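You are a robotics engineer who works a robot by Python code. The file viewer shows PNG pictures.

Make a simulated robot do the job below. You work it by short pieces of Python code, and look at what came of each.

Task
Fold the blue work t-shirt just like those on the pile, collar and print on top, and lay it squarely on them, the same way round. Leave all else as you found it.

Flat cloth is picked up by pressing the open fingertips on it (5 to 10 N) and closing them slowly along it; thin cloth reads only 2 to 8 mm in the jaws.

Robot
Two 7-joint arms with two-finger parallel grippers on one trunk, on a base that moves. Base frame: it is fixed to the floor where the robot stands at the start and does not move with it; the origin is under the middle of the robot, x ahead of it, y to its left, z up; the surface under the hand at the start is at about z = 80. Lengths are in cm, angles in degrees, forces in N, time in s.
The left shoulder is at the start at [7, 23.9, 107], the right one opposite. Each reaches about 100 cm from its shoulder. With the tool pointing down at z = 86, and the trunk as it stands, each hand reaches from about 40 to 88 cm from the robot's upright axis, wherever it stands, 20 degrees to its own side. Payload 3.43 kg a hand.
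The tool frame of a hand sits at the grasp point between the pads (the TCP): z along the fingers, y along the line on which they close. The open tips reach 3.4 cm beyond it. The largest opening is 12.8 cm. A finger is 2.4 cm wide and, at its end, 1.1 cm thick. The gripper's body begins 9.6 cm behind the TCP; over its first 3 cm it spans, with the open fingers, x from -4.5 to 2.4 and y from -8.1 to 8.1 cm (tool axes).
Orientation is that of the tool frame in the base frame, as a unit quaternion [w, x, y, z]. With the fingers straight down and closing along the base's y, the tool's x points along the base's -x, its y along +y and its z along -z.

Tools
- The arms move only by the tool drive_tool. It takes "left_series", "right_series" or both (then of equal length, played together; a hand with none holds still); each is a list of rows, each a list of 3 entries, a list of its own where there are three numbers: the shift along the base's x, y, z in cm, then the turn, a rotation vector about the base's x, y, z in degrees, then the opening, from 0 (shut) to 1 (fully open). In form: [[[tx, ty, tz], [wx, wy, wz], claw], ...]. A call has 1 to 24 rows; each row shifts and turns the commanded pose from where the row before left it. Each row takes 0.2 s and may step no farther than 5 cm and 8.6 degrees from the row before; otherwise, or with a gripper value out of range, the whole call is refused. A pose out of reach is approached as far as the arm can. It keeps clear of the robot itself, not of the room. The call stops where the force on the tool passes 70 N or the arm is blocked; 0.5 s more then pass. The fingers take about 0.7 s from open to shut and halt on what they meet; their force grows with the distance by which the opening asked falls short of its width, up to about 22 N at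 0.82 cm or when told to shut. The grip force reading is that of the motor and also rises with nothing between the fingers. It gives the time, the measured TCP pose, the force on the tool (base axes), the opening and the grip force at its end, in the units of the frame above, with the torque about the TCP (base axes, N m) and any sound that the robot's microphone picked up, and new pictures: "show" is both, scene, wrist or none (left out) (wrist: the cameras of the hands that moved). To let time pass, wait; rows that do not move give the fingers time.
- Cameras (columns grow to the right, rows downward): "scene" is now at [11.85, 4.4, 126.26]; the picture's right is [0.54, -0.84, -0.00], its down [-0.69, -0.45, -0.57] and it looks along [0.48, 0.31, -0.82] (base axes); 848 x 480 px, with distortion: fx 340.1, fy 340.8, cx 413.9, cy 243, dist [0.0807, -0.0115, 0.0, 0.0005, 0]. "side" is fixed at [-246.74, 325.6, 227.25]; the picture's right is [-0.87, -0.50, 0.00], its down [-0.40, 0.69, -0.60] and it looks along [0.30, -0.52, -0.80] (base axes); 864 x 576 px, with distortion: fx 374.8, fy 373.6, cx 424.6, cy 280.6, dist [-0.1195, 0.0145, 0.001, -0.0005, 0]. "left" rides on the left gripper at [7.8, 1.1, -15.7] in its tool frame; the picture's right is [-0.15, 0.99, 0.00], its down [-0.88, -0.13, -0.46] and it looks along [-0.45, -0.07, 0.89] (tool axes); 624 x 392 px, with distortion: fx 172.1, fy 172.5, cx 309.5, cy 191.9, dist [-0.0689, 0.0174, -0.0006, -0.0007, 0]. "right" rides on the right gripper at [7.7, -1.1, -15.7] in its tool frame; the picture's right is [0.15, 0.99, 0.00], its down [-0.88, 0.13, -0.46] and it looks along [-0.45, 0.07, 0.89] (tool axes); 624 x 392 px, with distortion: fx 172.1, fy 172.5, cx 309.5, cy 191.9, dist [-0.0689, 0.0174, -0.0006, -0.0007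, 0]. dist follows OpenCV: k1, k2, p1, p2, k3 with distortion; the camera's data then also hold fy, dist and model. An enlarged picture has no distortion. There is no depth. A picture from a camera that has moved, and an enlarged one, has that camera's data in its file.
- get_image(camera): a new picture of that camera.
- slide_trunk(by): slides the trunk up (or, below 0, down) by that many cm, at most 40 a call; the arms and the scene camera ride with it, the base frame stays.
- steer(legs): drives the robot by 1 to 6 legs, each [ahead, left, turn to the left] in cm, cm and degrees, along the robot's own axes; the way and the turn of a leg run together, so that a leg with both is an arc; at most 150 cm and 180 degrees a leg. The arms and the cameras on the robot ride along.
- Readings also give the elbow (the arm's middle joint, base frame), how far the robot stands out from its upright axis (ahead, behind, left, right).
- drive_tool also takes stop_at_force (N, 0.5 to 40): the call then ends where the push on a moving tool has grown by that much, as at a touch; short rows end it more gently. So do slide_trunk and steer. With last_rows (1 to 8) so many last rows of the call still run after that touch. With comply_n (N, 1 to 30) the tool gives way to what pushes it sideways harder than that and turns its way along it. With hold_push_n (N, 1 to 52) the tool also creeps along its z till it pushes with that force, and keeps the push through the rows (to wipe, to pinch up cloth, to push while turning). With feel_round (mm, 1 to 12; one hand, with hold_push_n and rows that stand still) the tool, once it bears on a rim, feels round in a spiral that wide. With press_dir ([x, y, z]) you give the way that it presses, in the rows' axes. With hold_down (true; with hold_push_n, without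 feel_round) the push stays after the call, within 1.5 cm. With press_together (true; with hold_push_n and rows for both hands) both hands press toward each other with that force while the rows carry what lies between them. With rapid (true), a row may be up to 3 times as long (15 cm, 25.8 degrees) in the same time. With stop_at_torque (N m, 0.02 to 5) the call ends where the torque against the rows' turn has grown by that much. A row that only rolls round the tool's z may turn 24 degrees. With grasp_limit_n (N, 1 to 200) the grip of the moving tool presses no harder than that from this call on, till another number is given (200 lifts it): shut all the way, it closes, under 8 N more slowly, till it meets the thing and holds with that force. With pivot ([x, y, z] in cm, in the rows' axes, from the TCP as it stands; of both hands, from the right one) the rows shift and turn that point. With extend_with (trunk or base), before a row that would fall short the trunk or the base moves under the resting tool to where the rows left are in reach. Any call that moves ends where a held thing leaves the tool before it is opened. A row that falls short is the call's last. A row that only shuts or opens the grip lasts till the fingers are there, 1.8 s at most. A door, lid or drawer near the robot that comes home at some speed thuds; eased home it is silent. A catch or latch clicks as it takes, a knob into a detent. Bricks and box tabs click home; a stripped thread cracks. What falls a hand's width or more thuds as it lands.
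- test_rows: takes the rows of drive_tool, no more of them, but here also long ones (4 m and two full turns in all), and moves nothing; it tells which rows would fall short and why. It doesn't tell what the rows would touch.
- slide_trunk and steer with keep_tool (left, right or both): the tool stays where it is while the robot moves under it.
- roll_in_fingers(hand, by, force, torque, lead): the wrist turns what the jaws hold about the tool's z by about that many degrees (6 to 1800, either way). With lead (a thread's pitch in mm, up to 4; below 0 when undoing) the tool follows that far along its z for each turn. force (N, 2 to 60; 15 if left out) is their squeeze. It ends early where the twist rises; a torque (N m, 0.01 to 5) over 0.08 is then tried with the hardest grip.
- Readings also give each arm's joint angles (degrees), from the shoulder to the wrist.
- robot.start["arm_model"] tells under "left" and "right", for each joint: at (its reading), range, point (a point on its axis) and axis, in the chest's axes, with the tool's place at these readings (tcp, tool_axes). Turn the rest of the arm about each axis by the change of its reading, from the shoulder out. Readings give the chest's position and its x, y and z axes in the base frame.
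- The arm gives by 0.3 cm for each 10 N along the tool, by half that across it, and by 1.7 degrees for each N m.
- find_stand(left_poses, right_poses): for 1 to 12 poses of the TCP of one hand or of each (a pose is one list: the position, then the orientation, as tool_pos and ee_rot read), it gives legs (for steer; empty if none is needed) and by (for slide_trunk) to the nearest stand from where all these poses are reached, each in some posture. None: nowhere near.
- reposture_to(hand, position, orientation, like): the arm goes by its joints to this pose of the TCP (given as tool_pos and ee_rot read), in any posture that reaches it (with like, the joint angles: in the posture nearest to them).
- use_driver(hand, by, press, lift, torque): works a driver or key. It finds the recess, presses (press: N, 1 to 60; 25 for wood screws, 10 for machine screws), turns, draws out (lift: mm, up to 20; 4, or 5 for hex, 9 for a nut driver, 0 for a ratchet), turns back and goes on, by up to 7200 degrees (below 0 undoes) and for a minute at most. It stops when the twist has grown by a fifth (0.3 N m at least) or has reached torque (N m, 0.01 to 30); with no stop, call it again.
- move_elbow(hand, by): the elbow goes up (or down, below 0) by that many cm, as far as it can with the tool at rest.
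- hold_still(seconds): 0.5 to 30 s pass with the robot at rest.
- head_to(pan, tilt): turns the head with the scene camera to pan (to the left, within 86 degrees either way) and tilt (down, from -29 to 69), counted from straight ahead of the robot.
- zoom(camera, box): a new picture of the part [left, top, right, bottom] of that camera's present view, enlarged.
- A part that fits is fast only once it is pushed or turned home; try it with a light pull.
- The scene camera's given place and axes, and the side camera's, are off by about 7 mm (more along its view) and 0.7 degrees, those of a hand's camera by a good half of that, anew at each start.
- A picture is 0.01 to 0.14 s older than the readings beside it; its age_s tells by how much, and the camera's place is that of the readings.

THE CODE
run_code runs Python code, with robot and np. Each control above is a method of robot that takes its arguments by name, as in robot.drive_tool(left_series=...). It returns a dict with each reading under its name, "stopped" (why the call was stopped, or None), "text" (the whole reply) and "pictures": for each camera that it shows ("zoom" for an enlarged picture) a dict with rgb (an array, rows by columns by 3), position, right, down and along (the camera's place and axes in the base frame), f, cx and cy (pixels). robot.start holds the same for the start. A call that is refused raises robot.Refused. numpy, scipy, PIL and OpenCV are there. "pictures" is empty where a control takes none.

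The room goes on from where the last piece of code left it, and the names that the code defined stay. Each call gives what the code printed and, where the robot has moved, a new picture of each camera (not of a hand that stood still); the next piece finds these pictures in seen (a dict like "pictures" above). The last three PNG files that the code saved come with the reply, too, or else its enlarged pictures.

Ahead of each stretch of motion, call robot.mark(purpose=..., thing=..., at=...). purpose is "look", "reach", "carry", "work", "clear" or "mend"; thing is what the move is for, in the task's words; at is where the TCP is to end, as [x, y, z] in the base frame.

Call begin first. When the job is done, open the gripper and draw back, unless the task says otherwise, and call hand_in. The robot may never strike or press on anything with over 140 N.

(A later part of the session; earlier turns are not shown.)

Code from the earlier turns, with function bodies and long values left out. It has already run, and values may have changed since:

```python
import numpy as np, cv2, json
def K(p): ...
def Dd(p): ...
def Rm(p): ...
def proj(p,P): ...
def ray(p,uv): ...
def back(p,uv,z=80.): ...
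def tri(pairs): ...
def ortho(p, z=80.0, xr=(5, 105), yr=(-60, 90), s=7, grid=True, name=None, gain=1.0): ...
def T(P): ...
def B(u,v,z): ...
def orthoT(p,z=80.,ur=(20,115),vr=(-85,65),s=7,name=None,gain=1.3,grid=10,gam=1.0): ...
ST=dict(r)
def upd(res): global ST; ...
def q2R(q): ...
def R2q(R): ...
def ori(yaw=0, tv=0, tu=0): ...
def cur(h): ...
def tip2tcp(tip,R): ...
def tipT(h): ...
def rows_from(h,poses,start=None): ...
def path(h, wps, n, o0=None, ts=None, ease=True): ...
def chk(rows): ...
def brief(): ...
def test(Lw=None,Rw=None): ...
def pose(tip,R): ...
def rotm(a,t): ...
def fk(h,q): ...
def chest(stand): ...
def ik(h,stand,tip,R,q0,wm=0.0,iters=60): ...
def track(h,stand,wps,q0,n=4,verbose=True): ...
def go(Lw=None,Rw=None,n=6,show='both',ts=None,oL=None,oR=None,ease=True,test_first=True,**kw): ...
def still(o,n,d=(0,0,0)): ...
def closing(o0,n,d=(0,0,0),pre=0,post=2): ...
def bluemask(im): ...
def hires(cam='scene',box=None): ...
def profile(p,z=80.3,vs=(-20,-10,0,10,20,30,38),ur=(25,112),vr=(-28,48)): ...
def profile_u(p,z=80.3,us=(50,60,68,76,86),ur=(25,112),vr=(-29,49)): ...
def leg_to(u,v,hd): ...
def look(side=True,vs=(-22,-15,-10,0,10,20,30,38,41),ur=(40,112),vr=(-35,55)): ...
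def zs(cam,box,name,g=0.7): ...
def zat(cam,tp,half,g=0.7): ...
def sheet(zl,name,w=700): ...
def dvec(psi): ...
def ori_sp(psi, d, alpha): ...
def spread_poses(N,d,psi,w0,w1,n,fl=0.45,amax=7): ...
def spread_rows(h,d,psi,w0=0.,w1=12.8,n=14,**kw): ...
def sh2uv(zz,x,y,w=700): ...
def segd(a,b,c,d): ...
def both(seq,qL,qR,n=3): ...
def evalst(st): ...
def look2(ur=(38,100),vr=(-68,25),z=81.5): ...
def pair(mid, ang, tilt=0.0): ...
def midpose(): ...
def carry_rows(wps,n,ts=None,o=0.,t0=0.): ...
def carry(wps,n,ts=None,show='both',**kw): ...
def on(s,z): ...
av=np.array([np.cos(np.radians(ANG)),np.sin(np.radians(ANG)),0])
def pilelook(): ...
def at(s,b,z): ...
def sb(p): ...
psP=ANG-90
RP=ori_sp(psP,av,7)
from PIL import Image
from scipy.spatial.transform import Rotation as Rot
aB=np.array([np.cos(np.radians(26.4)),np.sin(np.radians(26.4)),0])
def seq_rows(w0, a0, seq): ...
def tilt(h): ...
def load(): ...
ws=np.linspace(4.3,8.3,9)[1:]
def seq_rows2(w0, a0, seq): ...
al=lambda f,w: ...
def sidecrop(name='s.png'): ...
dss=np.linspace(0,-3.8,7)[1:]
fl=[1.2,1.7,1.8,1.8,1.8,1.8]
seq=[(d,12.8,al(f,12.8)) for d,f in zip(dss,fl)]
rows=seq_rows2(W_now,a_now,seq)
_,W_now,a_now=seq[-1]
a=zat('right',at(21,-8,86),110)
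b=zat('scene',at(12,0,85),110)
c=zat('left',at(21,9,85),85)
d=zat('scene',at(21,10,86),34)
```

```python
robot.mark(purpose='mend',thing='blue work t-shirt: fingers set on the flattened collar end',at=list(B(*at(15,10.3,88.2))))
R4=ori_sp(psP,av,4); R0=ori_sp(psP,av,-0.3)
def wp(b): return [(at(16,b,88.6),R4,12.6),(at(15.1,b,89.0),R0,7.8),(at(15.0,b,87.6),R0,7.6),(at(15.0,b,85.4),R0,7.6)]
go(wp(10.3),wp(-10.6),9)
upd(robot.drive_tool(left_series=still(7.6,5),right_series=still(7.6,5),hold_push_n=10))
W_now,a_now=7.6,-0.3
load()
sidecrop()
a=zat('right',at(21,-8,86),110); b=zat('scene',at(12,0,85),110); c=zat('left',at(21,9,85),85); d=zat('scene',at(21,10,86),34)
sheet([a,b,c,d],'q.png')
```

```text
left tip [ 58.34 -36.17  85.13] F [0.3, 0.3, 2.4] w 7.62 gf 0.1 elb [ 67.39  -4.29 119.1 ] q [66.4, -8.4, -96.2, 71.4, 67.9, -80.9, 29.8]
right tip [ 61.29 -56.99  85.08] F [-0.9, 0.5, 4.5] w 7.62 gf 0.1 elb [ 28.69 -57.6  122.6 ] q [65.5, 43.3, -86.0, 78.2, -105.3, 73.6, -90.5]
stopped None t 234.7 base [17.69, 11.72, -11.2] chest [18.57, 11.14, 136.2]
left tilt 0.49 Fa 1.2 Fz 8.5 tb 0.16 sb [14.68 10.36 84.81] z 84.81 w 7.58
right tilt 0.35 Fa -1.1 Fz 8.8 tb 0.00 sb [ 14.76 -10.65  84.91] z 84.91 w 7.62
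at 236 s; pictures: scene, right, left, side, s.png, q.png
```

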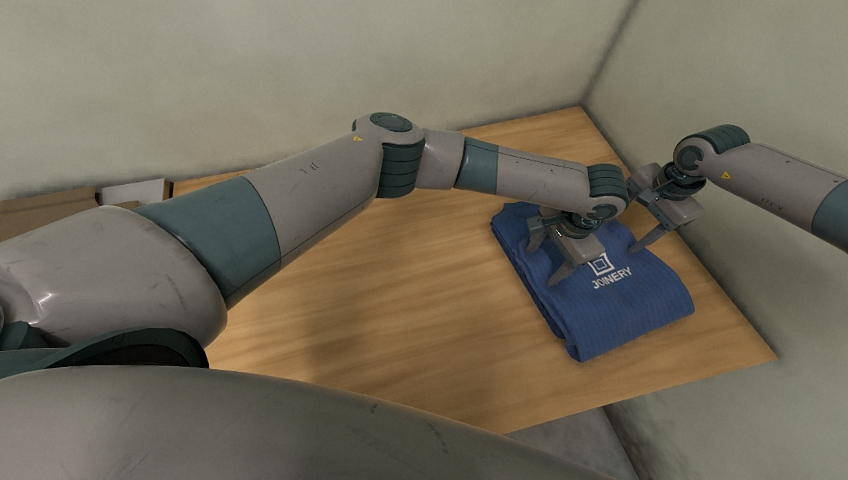

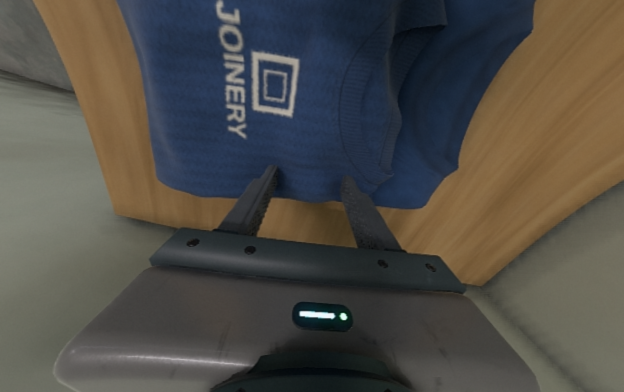

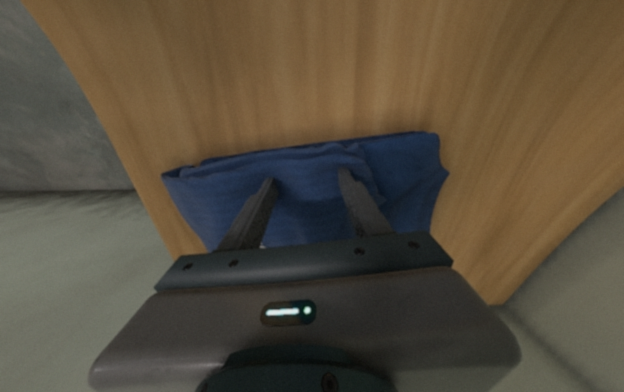

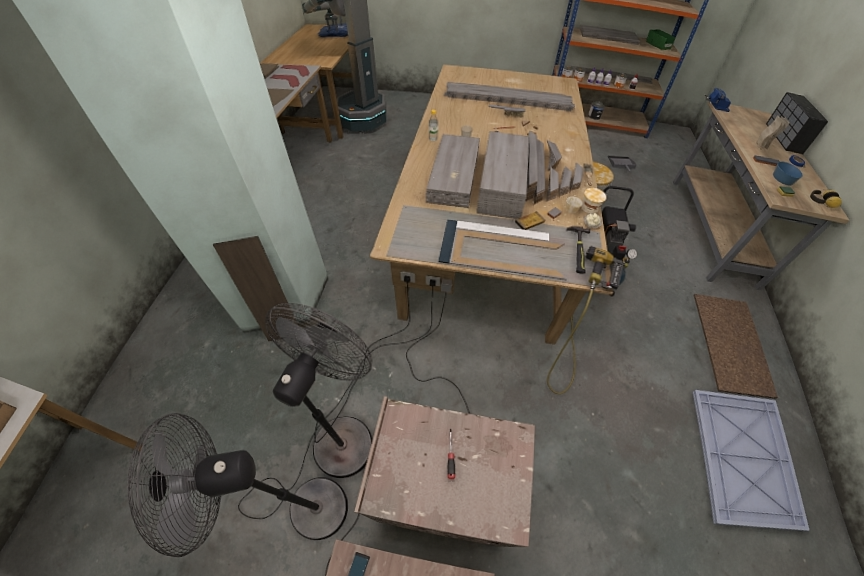

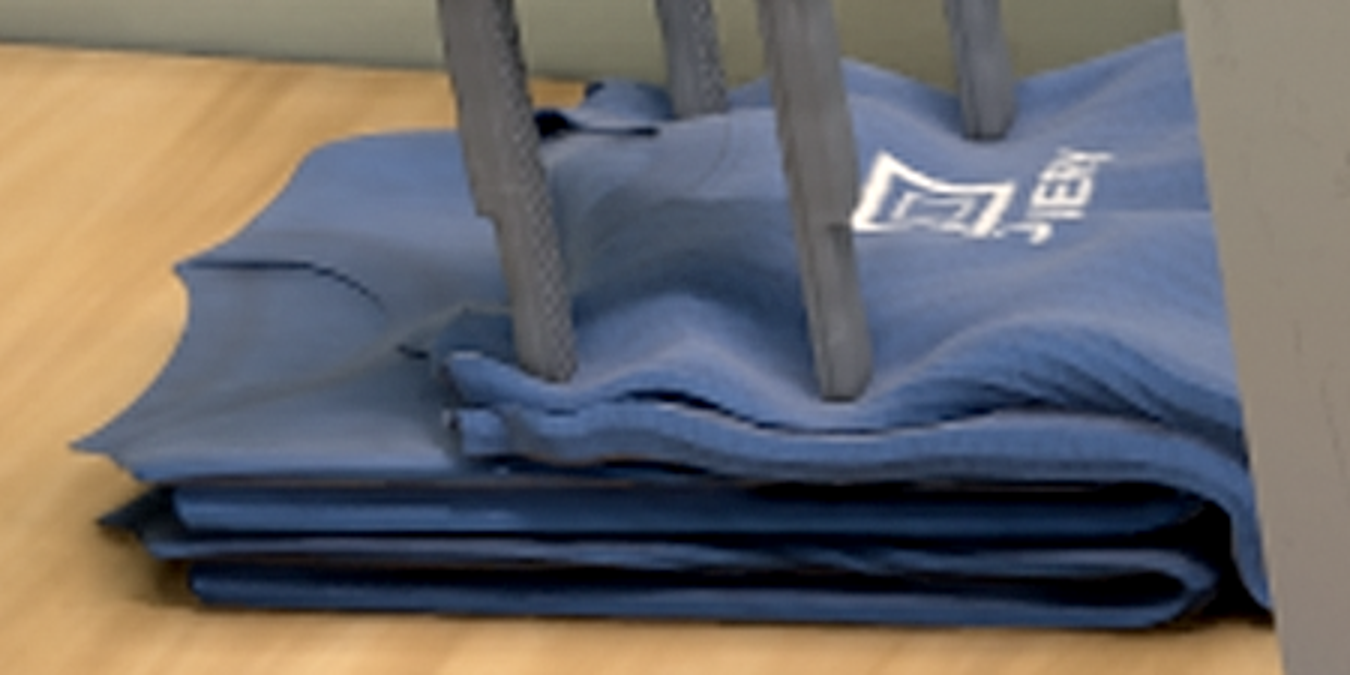

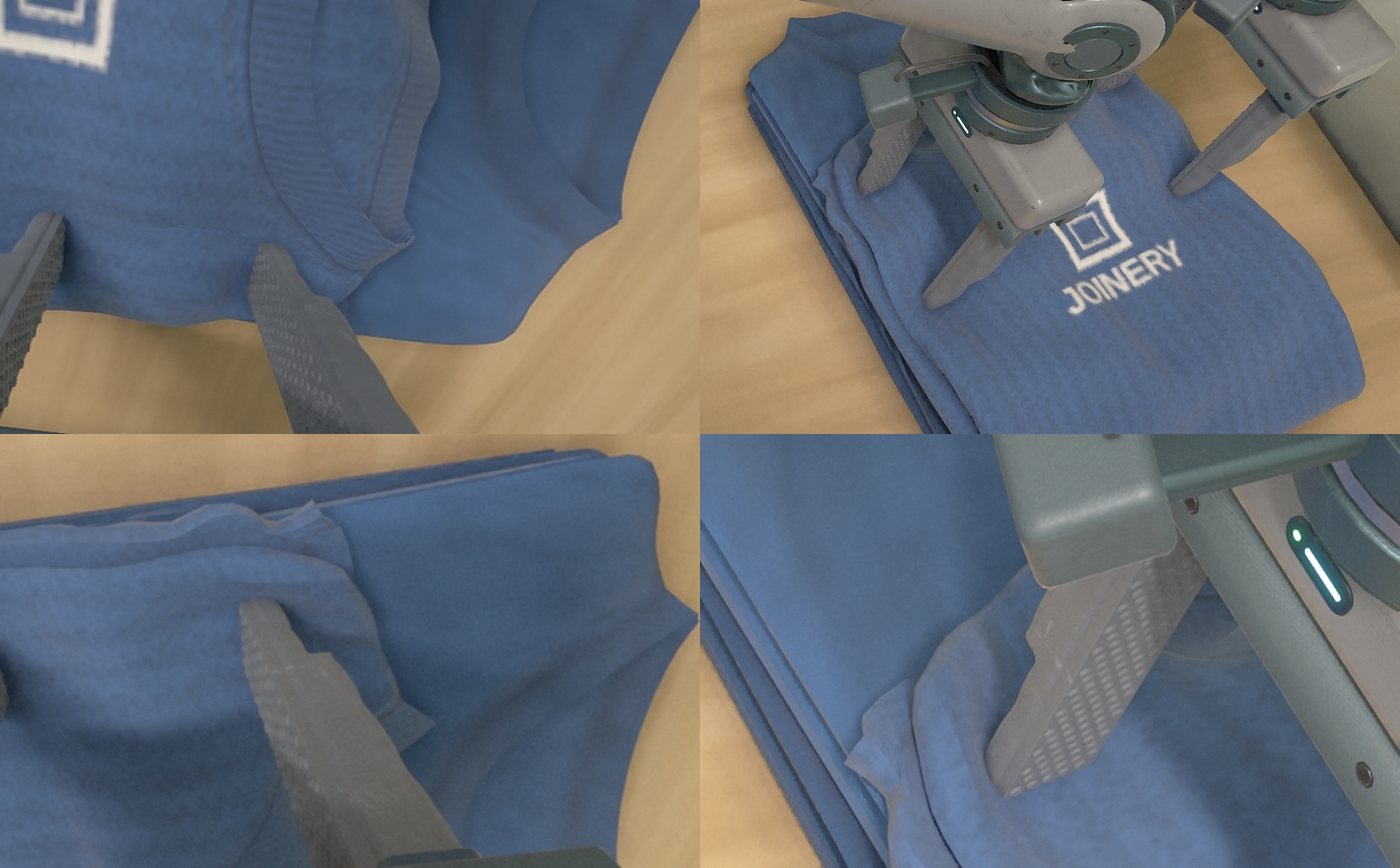

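```python
robot.mark(purpose='mend',thing='blue work t-shirt: slid forward square onto the pile',at=list(B(*at(22.8,10.3,88.2))))
seq=[(0.05,7.9,-0.9),(0.2,8.2,-1.0),(0.6,8.4,-1.0)]+[(d,8.4,-1.0) for d in (1.2,1.9,2.6,3.3)]
rows=seq_rows2(W_now,a_now,seq)
print(robot.test_rows(left_series=rows,right_series=rows)['text'][:300])
upd(robot.drive_tool(left_series=rows,right_series=rows,hold_push_n=8))
_,W_now,a_now=seq[-1]
load()
sidecrop()
a=zat('right',at(24,-8,86),110); b=zat('scene',at(14,0,85),110); c=zat('left',at(24,9,85),85); d=zat('scene',at(24,10,86),34)
sheet([a,b,c,d],'q.png')
```

```text
every row is in reach
left tilt -0.95 Fa -3.5 Fz 6.5 tb 0.52 sb [17.86  9.99 84.62] z 84.62 w 8.44
right tilt -0.73 Fa -4.3 Fz 6.2 tb 0.04 sb [ 18.05 -11.13  84.85] z 84.85 w 8.4
at 238 s; pictures: scene, right, left, side, s.png, q.png
```

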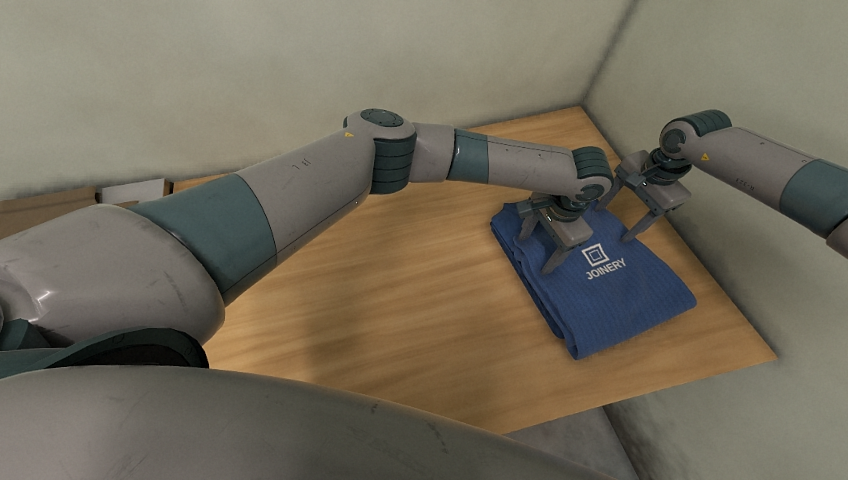

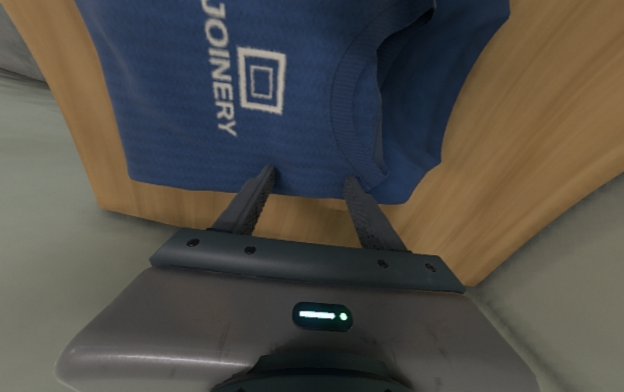

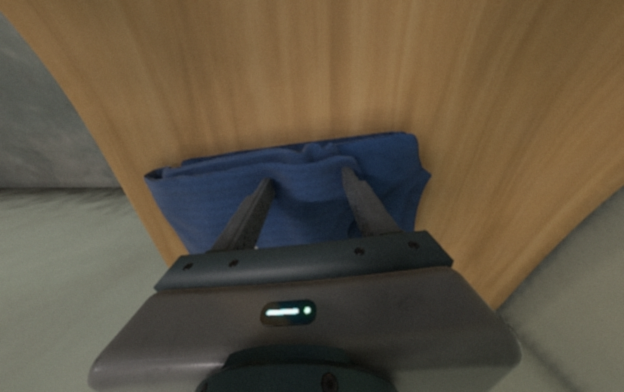

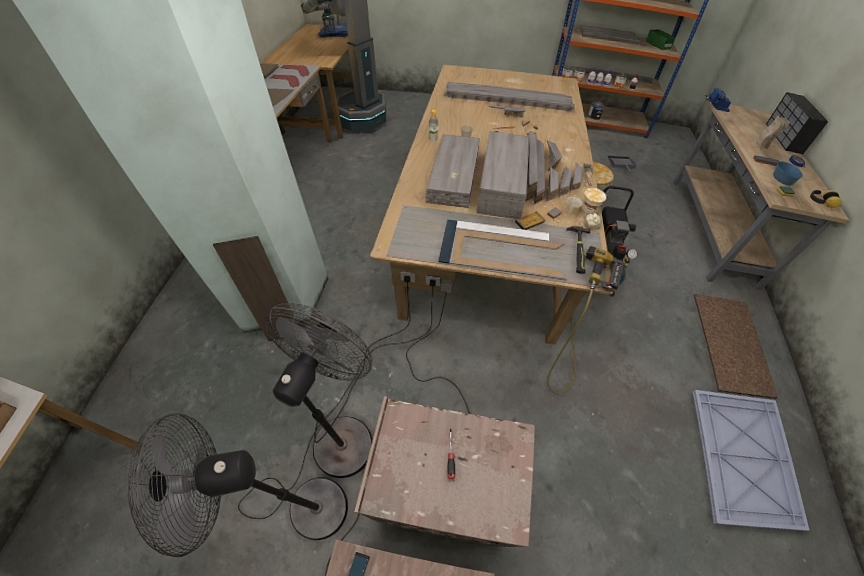

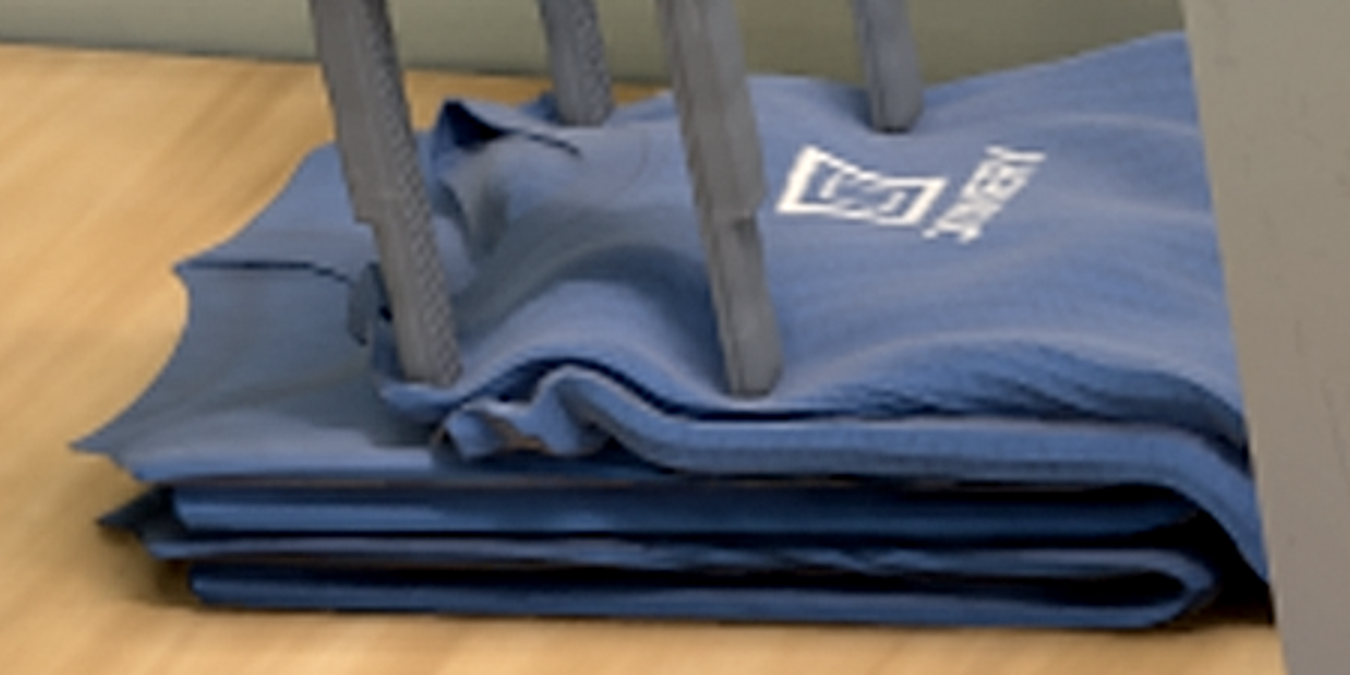

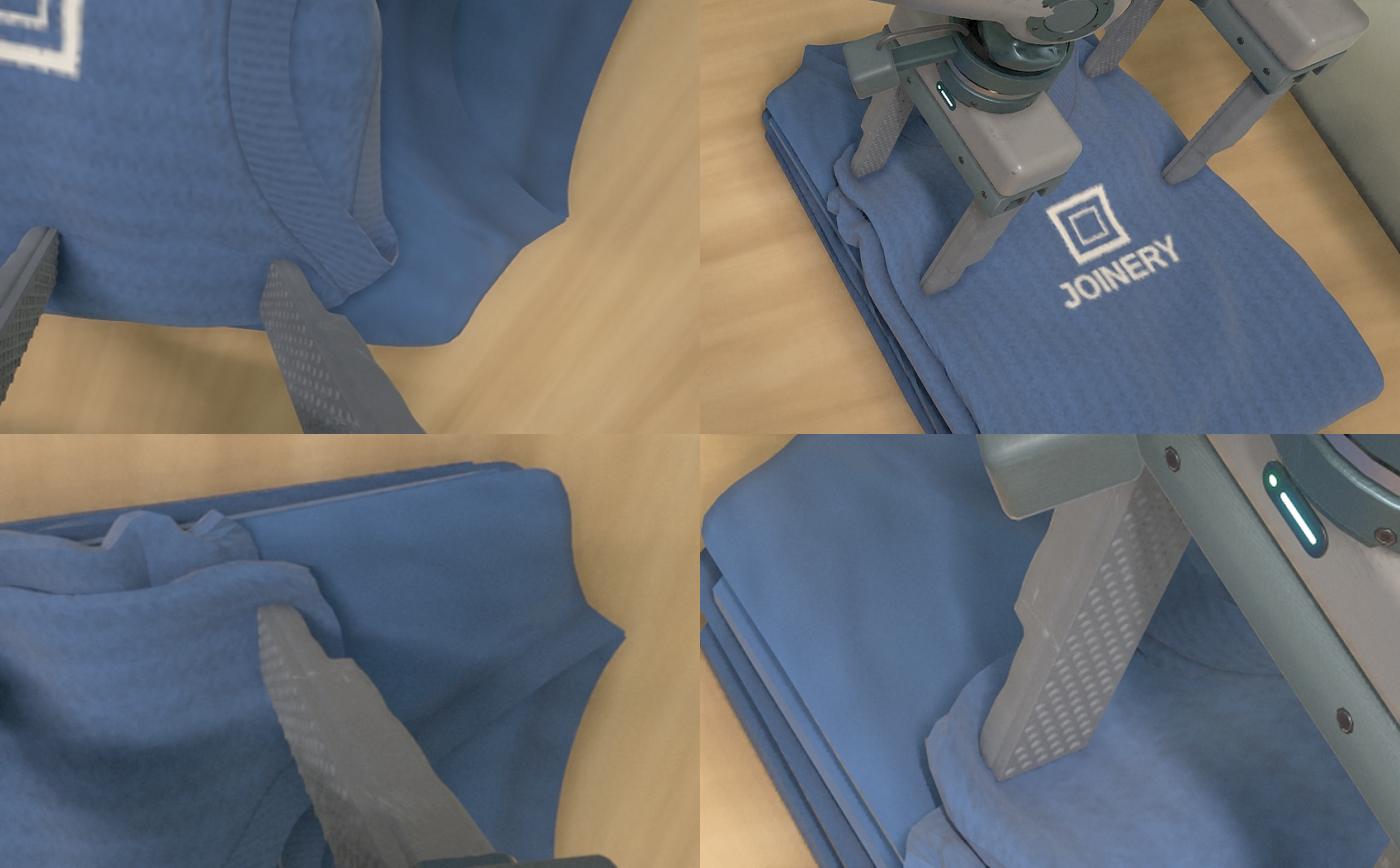

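```python
for ds,dz in ((10,2.5),(12,2.5),(14,2.5),(14,0),(16,0),(18,0)):
    r=[[[float(x) for x in ds*aB+np.array([0,0,dz])],[0,0,0],0.2]]
    print(ds,dz,robot.test_rows(left_series=r,right_series=r)['text'][:330].replace('\n',' | '))
brief()
look2(ur=(30,88),vr=(-70,-22),z=84.5)
```

```text
10 2.5 every row is in reach
12 2.5 every row is in reach
14 2.5 every row is in reach
14 0 every row is in reach
16 0 right hand would fall short: row 1 (row 1: the arm is stretched; short by 2.1 cm and 0.0 degrees; the last pose is in reach with the trunk moved by -10.0 cm; with extend_with the robot looks for a place from which the rows are in reach)
18 0 right hand would fall short: row 1 (row 1: the arm is stretched; short by 4.2 cm and 0.0 degrees; the last pose is in reach with the trunk moved by -15.0 cm; with extend_with the robot looks for a place from which the rows are in reach)
left tip [ 61.5  -36.12  84.62] F [-3.3, -1.2, 6.5] w 8.44 gf 1.2 elb [ 68.12  -3.37 119.  ] q [66.2, -6.8, -94.6, 67.3, 69.5, -79.4, 23.9]
right tip [ 64.62 -57.01  84.85] F [-4.1, -1.3, 6.2] w 8.4 gf 0.0 elb [ 32.51 -55.92 122.1 ] q [66.5, 37.7, -85.8, 69.8, -104.3, 74.8, -93.4]
stopped None t 237.9 base [17.68, 11.72, -11.2] chest [18.43, 11.14, 136.19]
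at 238 s; pictures: scene, side, t0.png, t1.png
```

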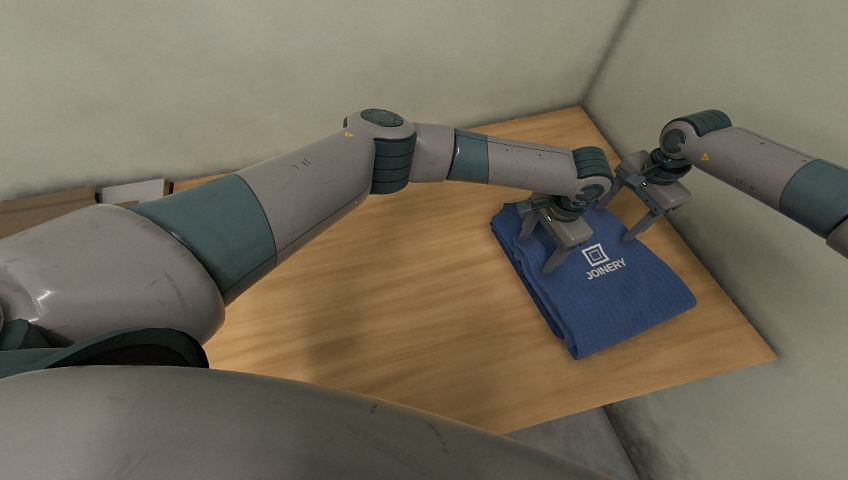

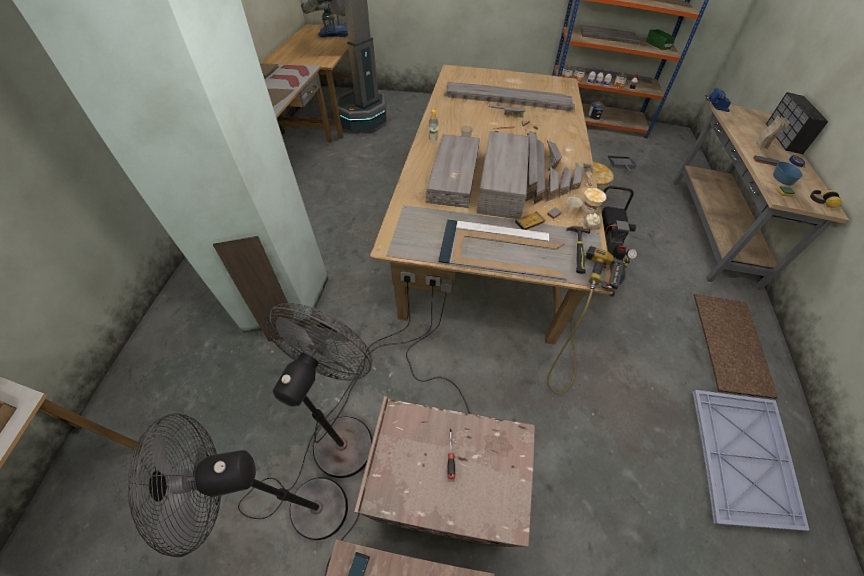

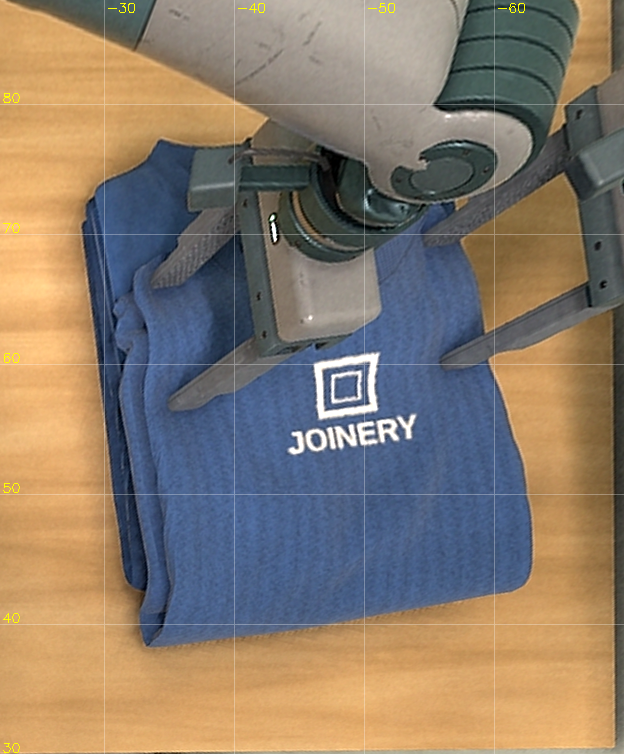

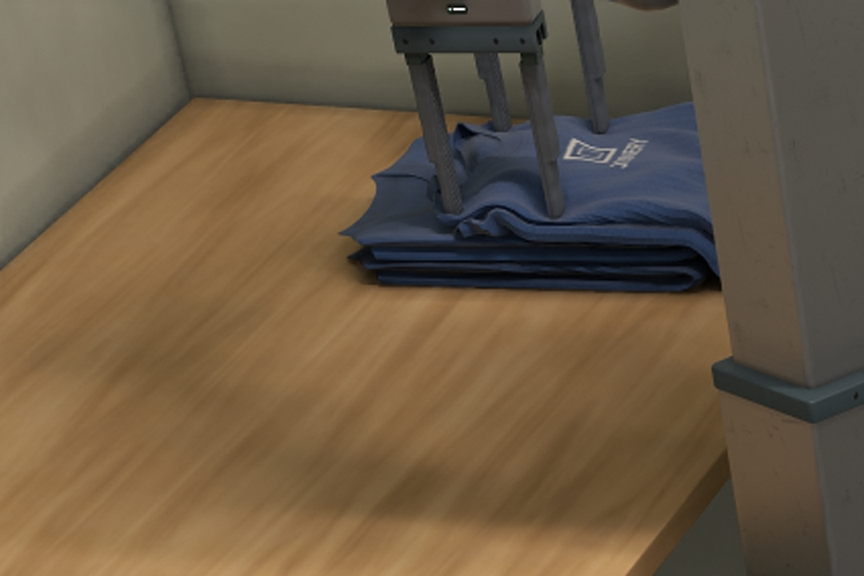

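```python
robot.mark(purpose='mend',thing='blue work t-shirt: collar end pinched to lift it forward',at=list(B(*at(18,10.1,88.2))))
ws=np.linspace(8.4,0,13)[1:]
def mk(a1): 
    return seq_rows2(8.4,a_now,[((8.4-w)/2,w,a_now+(a1-a_now)*min(1,(i+1)/2)) for i,w in enumerate(ws)])
upd(robot.drive_tool(left_series=mk(0.3)+still(0,2),right_series=mk(0.0)+still(0,2),hold_push_n=8,grasp_limit_n=11))
load(); brief()
sidecrop()
a=zat('right',at(19,-8,86),110); b=zat('scene',at(12,0,85),110); c=zat('left',at(19,9,85),85); d=zat('scene',at(19,10,86),34)
sheet([a,b,c,d],'q.png')
```

```text
left tilt 0.60 Fa -2.5 Fz 8.4 tb 0.35 sb [20.28 13.64 84.69] z 84.69 w 2.89
right tilt 0.51 Fa -1.6 Fz 9.6 tb 0.08 sb [20.48 -7.34 84.99] z 84.99 w 2.44
left tip [ 63.38 -32.17  84.69] F [-1.4, -2.8, 8.4] w 2.89 gf 6.8 elb [ 70.93   0.33 118.8 ] q [66.4, -0.7, -95.2, 76.4, 67.1, -80.2, 27.0]
right tip [ 66.5  -52.92  84.99] F [-0.5, -2.5, 9.6] w 2.44 gf 7.7 elb [ 33.71 -55.16 121.7 ] q [66.3, 35.8, -86.0, 73.5, -106.1, 74.7, -87.5]
stopped None t 241.7 base [17.68, 11.72, -11.2] chest [18.45, 11.19, 136.2]
at 243 s; pictures: scene, right, left, side, s.png, q.png
```

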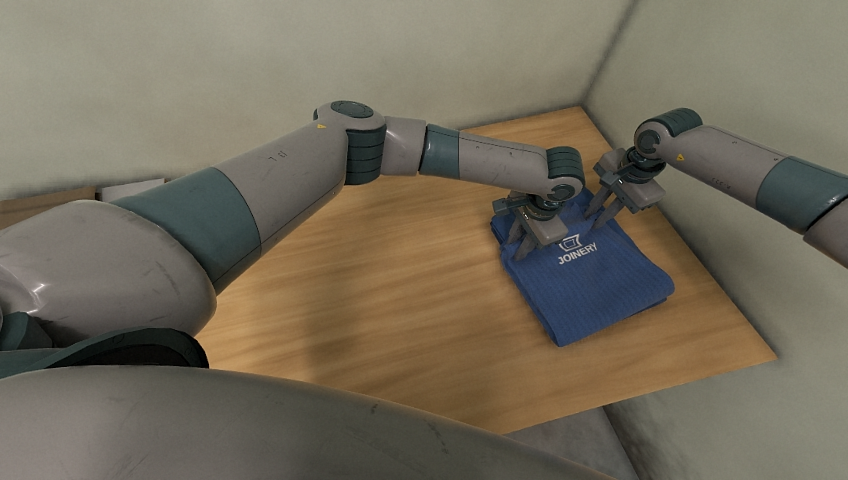

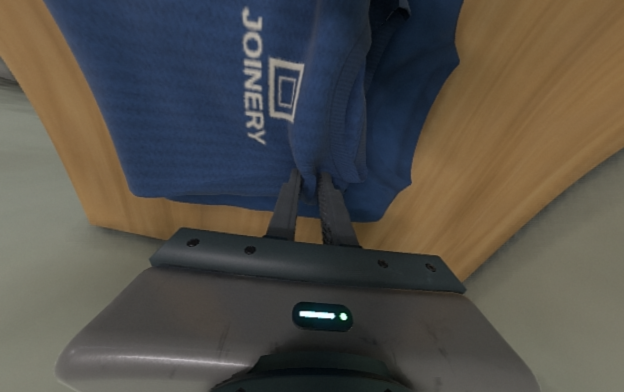

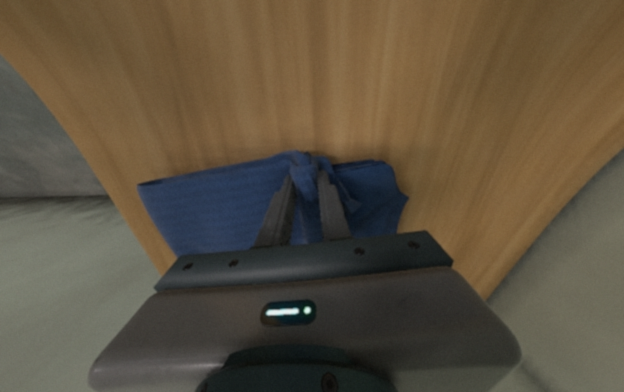

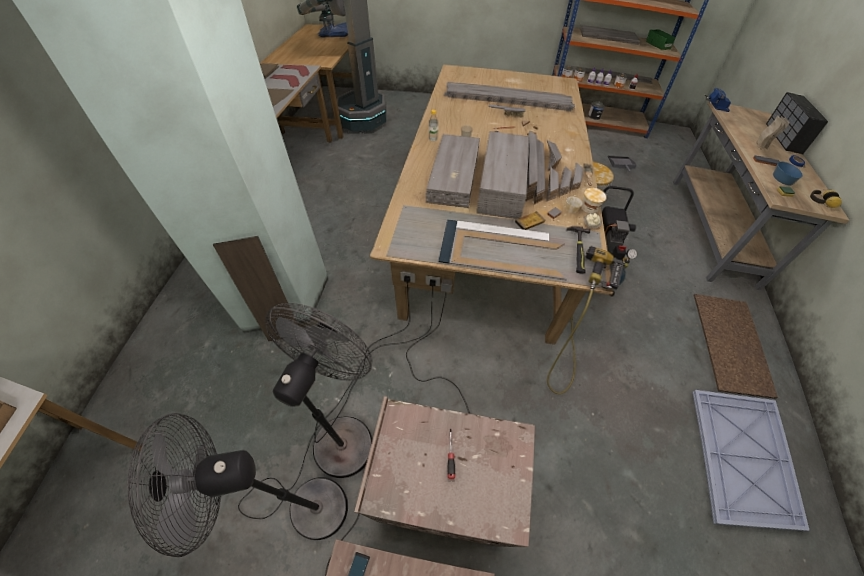

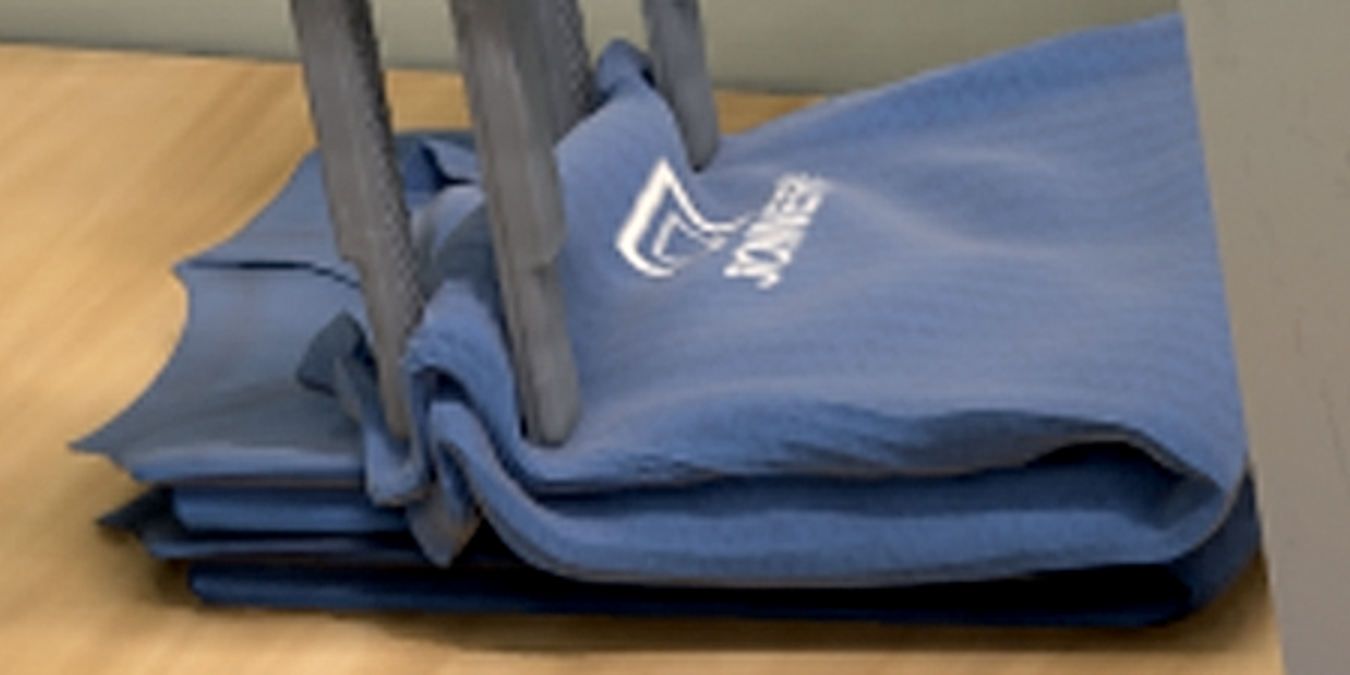

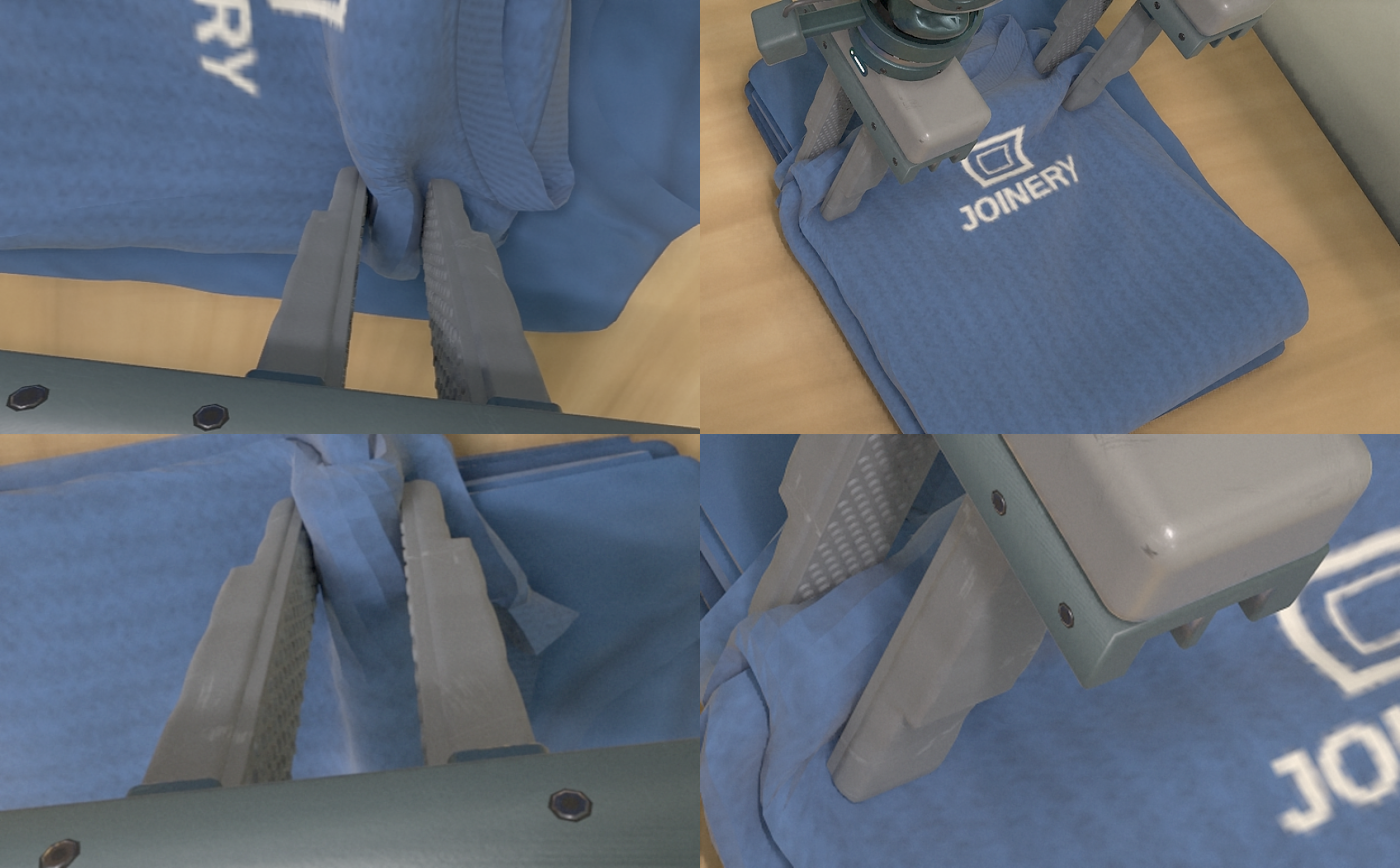

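```python
R_=mk(0.3)
print(np.round(np.array([r[0]+r[1]+[r[2]] for r in R_]),2)); print(still(0,2)); print(aB,av,psP,a_now)
print(ST['text'])
look2(ur=(30,88),vr=(-70,-18),z=84.5)
```

```text
[[ 0.    0.35  0.03  0.29 -0.58 -0.    0.6 ]
 [ 0.    0.35  0.02  0.29 -0.58 -0.    0.55]
 [ 0.03  0.37  0.    0.    0.    0.    0.49]
 [ 0.03  0.37  0.    0.    0.    0.    0.44]
 [ 0.03  0.37  0.    0.    0.    0.    0.38]
 [ 0.03  0.37  0.    0.    0.    0.    0.33]
 [ 0.03  0.37  0.    0.    0.    0.    0.27]
 [ 0.03  0.37  0.    0.    0.    0.    0.22]
 [ 0.03  0.37  0.    0.    0.    0.    0.16]
 [ 0.03  0.37  0.    0.    0.    0.    0.11]
 [ 0.03  0.37  0.    0.    0.    0.    0.05]
 [ 0.03  0.37  0.    0.    0.    0.    0.  ]]
[[[0.0, 0.0, 0.0], [0, 0, 0], 0.0], [[0.0, 0.0, 0.0], [0, 0, 0], 0.0]]
[0.89571176 0.44463518 0.        ] [0.99026807 0.1391731  0.        ] -82.0 -1.0
time: 1.6
left_tool_pos: [39.99, 51.47, 98.88]
left_ee_rot: [-0.001, 0.0, 1.0, -0.001]
left_contact_force: [0.0, 0.2, -0.2]
left_ft_torque: [-0.03, -0.01, 0.0]
left_grip_width: 12.8
left_grip_force: 0.1
left_joint angles: [7.3, 110.9, 1.6, 118.5, 112.5, -88.0, 27.0]
left_elbow: [8.3, 63.9, 122.6]
right_tool_pos: [55.34, 1.4, 102.47]
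right_ee_rot: [-0.002, 0.001, 1.0, -0.001]
right_contact_force: [-0.2, 0.0, 0.2]
right_ft_torque: [0.0, -0.02, 0.0]
right_grip_width: 12.8
right_grip_force: 0.0
right_joint angles: [109.2, 14.1, -86.2, 93.6, -70.8, 97.0, -98.6]
right_elbow: [46.9, -31.2, 121.1]
trunk travel left (down, up): [-55.0, 39.0]
robot x, y, heading: [0.12, 0.01, -0.1]
stands out: [60.0, 30.0, 72.0, 37.0]
chest position: [0.35, 0.2, 106.99]
chest axes: [[1.0, -0.0001, -0.0032], [0.0, 1.0, -0.0019], [0.0032, 0.0019, 1.0]]
head pan, tilt: [-14.9, 42.1]
at 244 s; pictures: t0.png, t1.png
```

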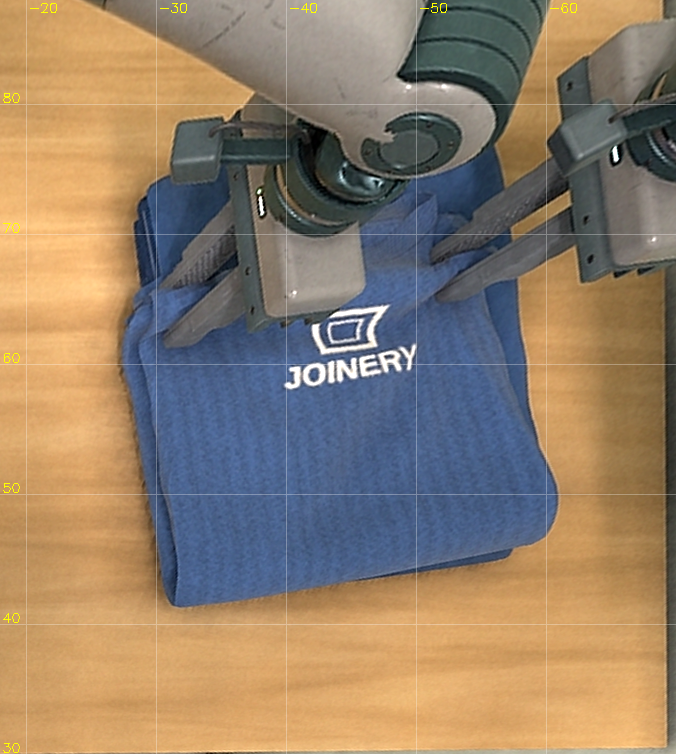

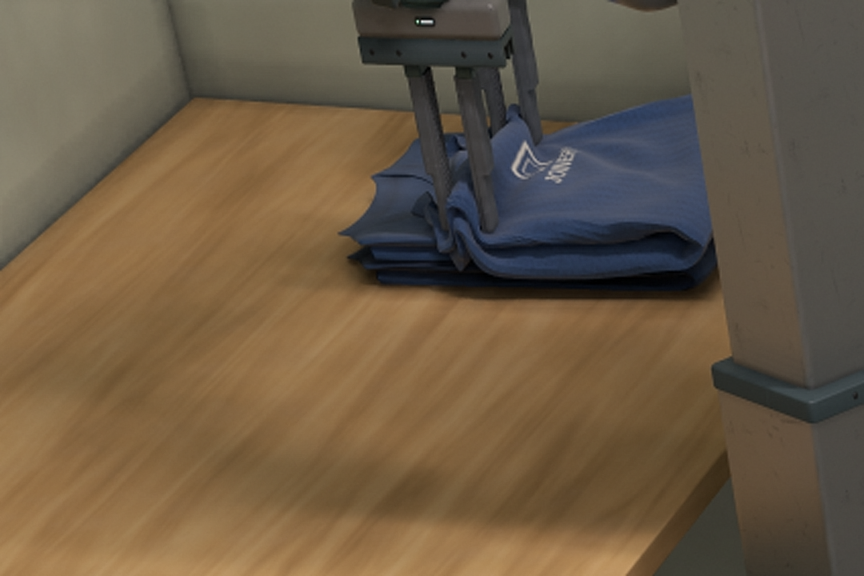

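```python
import types
mine={'a','b','c','d','M','r','z','m','fl','ws','al','wp','seq','rows','acc','pts','cx','cy','im','pl','pr','tgt','load','tilt','mk','R0','R4','R_','ds','dz','dss','fls','crop','i','Lr','Rr','aB','bB','Rot'}
for n,f in list(globals().items()):
    if isinstance(f,types.FunctionType):
        def names(co):
            s=set(co.co_names)
            for k in co.co_consts:
                if isinstance(k,types.CodeType): s|=names(k)
            return s
        u=names(f.__code__)&mine
        if u: print(n,u)
R0=Rot.from_matrix(np.array([[-1,0,0],[0,1,0],[0,0,-1.]]))
print(np.degrees((ori_sp(psP,av,7)*RP.inv()).magnitude()))
print(np.round(np.array([q[0]+q[1]+[q[2]] for q in mk(0.3)]),2)[:4])
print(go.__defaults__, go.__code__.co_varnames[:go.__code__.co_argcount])
```

```text
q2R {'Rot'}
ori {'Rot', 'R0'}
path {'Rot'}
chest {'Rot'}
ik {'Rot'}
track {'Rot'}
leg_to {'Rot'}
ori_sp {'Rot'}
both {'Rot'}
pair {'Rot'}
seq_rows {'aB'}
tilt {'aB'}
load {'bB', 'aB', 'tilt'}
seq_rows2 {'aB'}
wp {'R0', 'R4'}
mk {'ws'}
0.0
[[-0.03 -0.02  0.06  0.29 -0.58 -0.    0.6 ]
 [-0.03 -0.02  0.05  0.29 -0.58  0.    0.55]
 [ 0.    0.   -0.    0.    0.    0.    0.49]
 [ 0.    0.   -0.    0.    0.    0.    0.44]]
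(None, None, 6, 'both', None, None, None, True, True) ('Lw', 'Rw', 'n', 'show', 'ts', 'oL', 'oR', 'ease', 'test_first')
at 244 s; pictures: none, as the robot has not moved
```

```python
robot.mark(purpose='mend',thing='blue work t-shirt: collar end carried over the far edge of the pile',at=list(B(*at(31.3,10.1,91.5))))
Ra=lambda x: ori_sp(psP,av,x)
def wps(db): return [(at(20.9,13.3+db,88.0),Ra(2),0),(at(23.5,10.6+db,89.3),Ra(4),0),(at(27.5,9.8+db,89.2),Ra(6),0),(at(31.8,10.1+db,88.4),Ra(7),0)]
go(wps(0),wps(-21.0),14)
load()
sidecrop()
a=zat('right',at(31,-8,87),110); b=zat('scene',at(20,0,85),110); c=zat('left',at(31,9,87),85); d=zat('scene',at(31,10,87),34)
sheet([a,b,c,d],'q.png')
```

```text
left tip [ 75.52 -33.89  87.94] F [0.4, -0.3, -0.5] w 1.74 gf 9.3 elb [ 71.56  -1.25 122.7 ] q [71.8, -2.1, -94.5, 62.0, 67.9, -80.5, 15.0]
right tip [ 78.25 -54.79  87.98] F [-1.6, 0.7, 0.3] w 1.26 gf 9.4 elb [ 41.93 -50.1  123.  ] q [70.3, 23.3, -82.4, 49.4, -102.4, 70.9, -101.4]
stopped None t 247.1 base [17.68, 11.72, -11.2] chest [18.76, 11.19, 136.24]
left tilt 7.53 Fa 0.2 Fz -0.5 tb 0.17 sb [32.06 10.25 87.94] z 87.94 w 1.74
right tilt 7.00 Fa -1.1 Fz 0.3 tb -0.09 sb [ 31.85 -10.83  87.98] z 87.98 w 1.26
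at 247 s; pictures: scene, right, left, side, s.png, q.png
```

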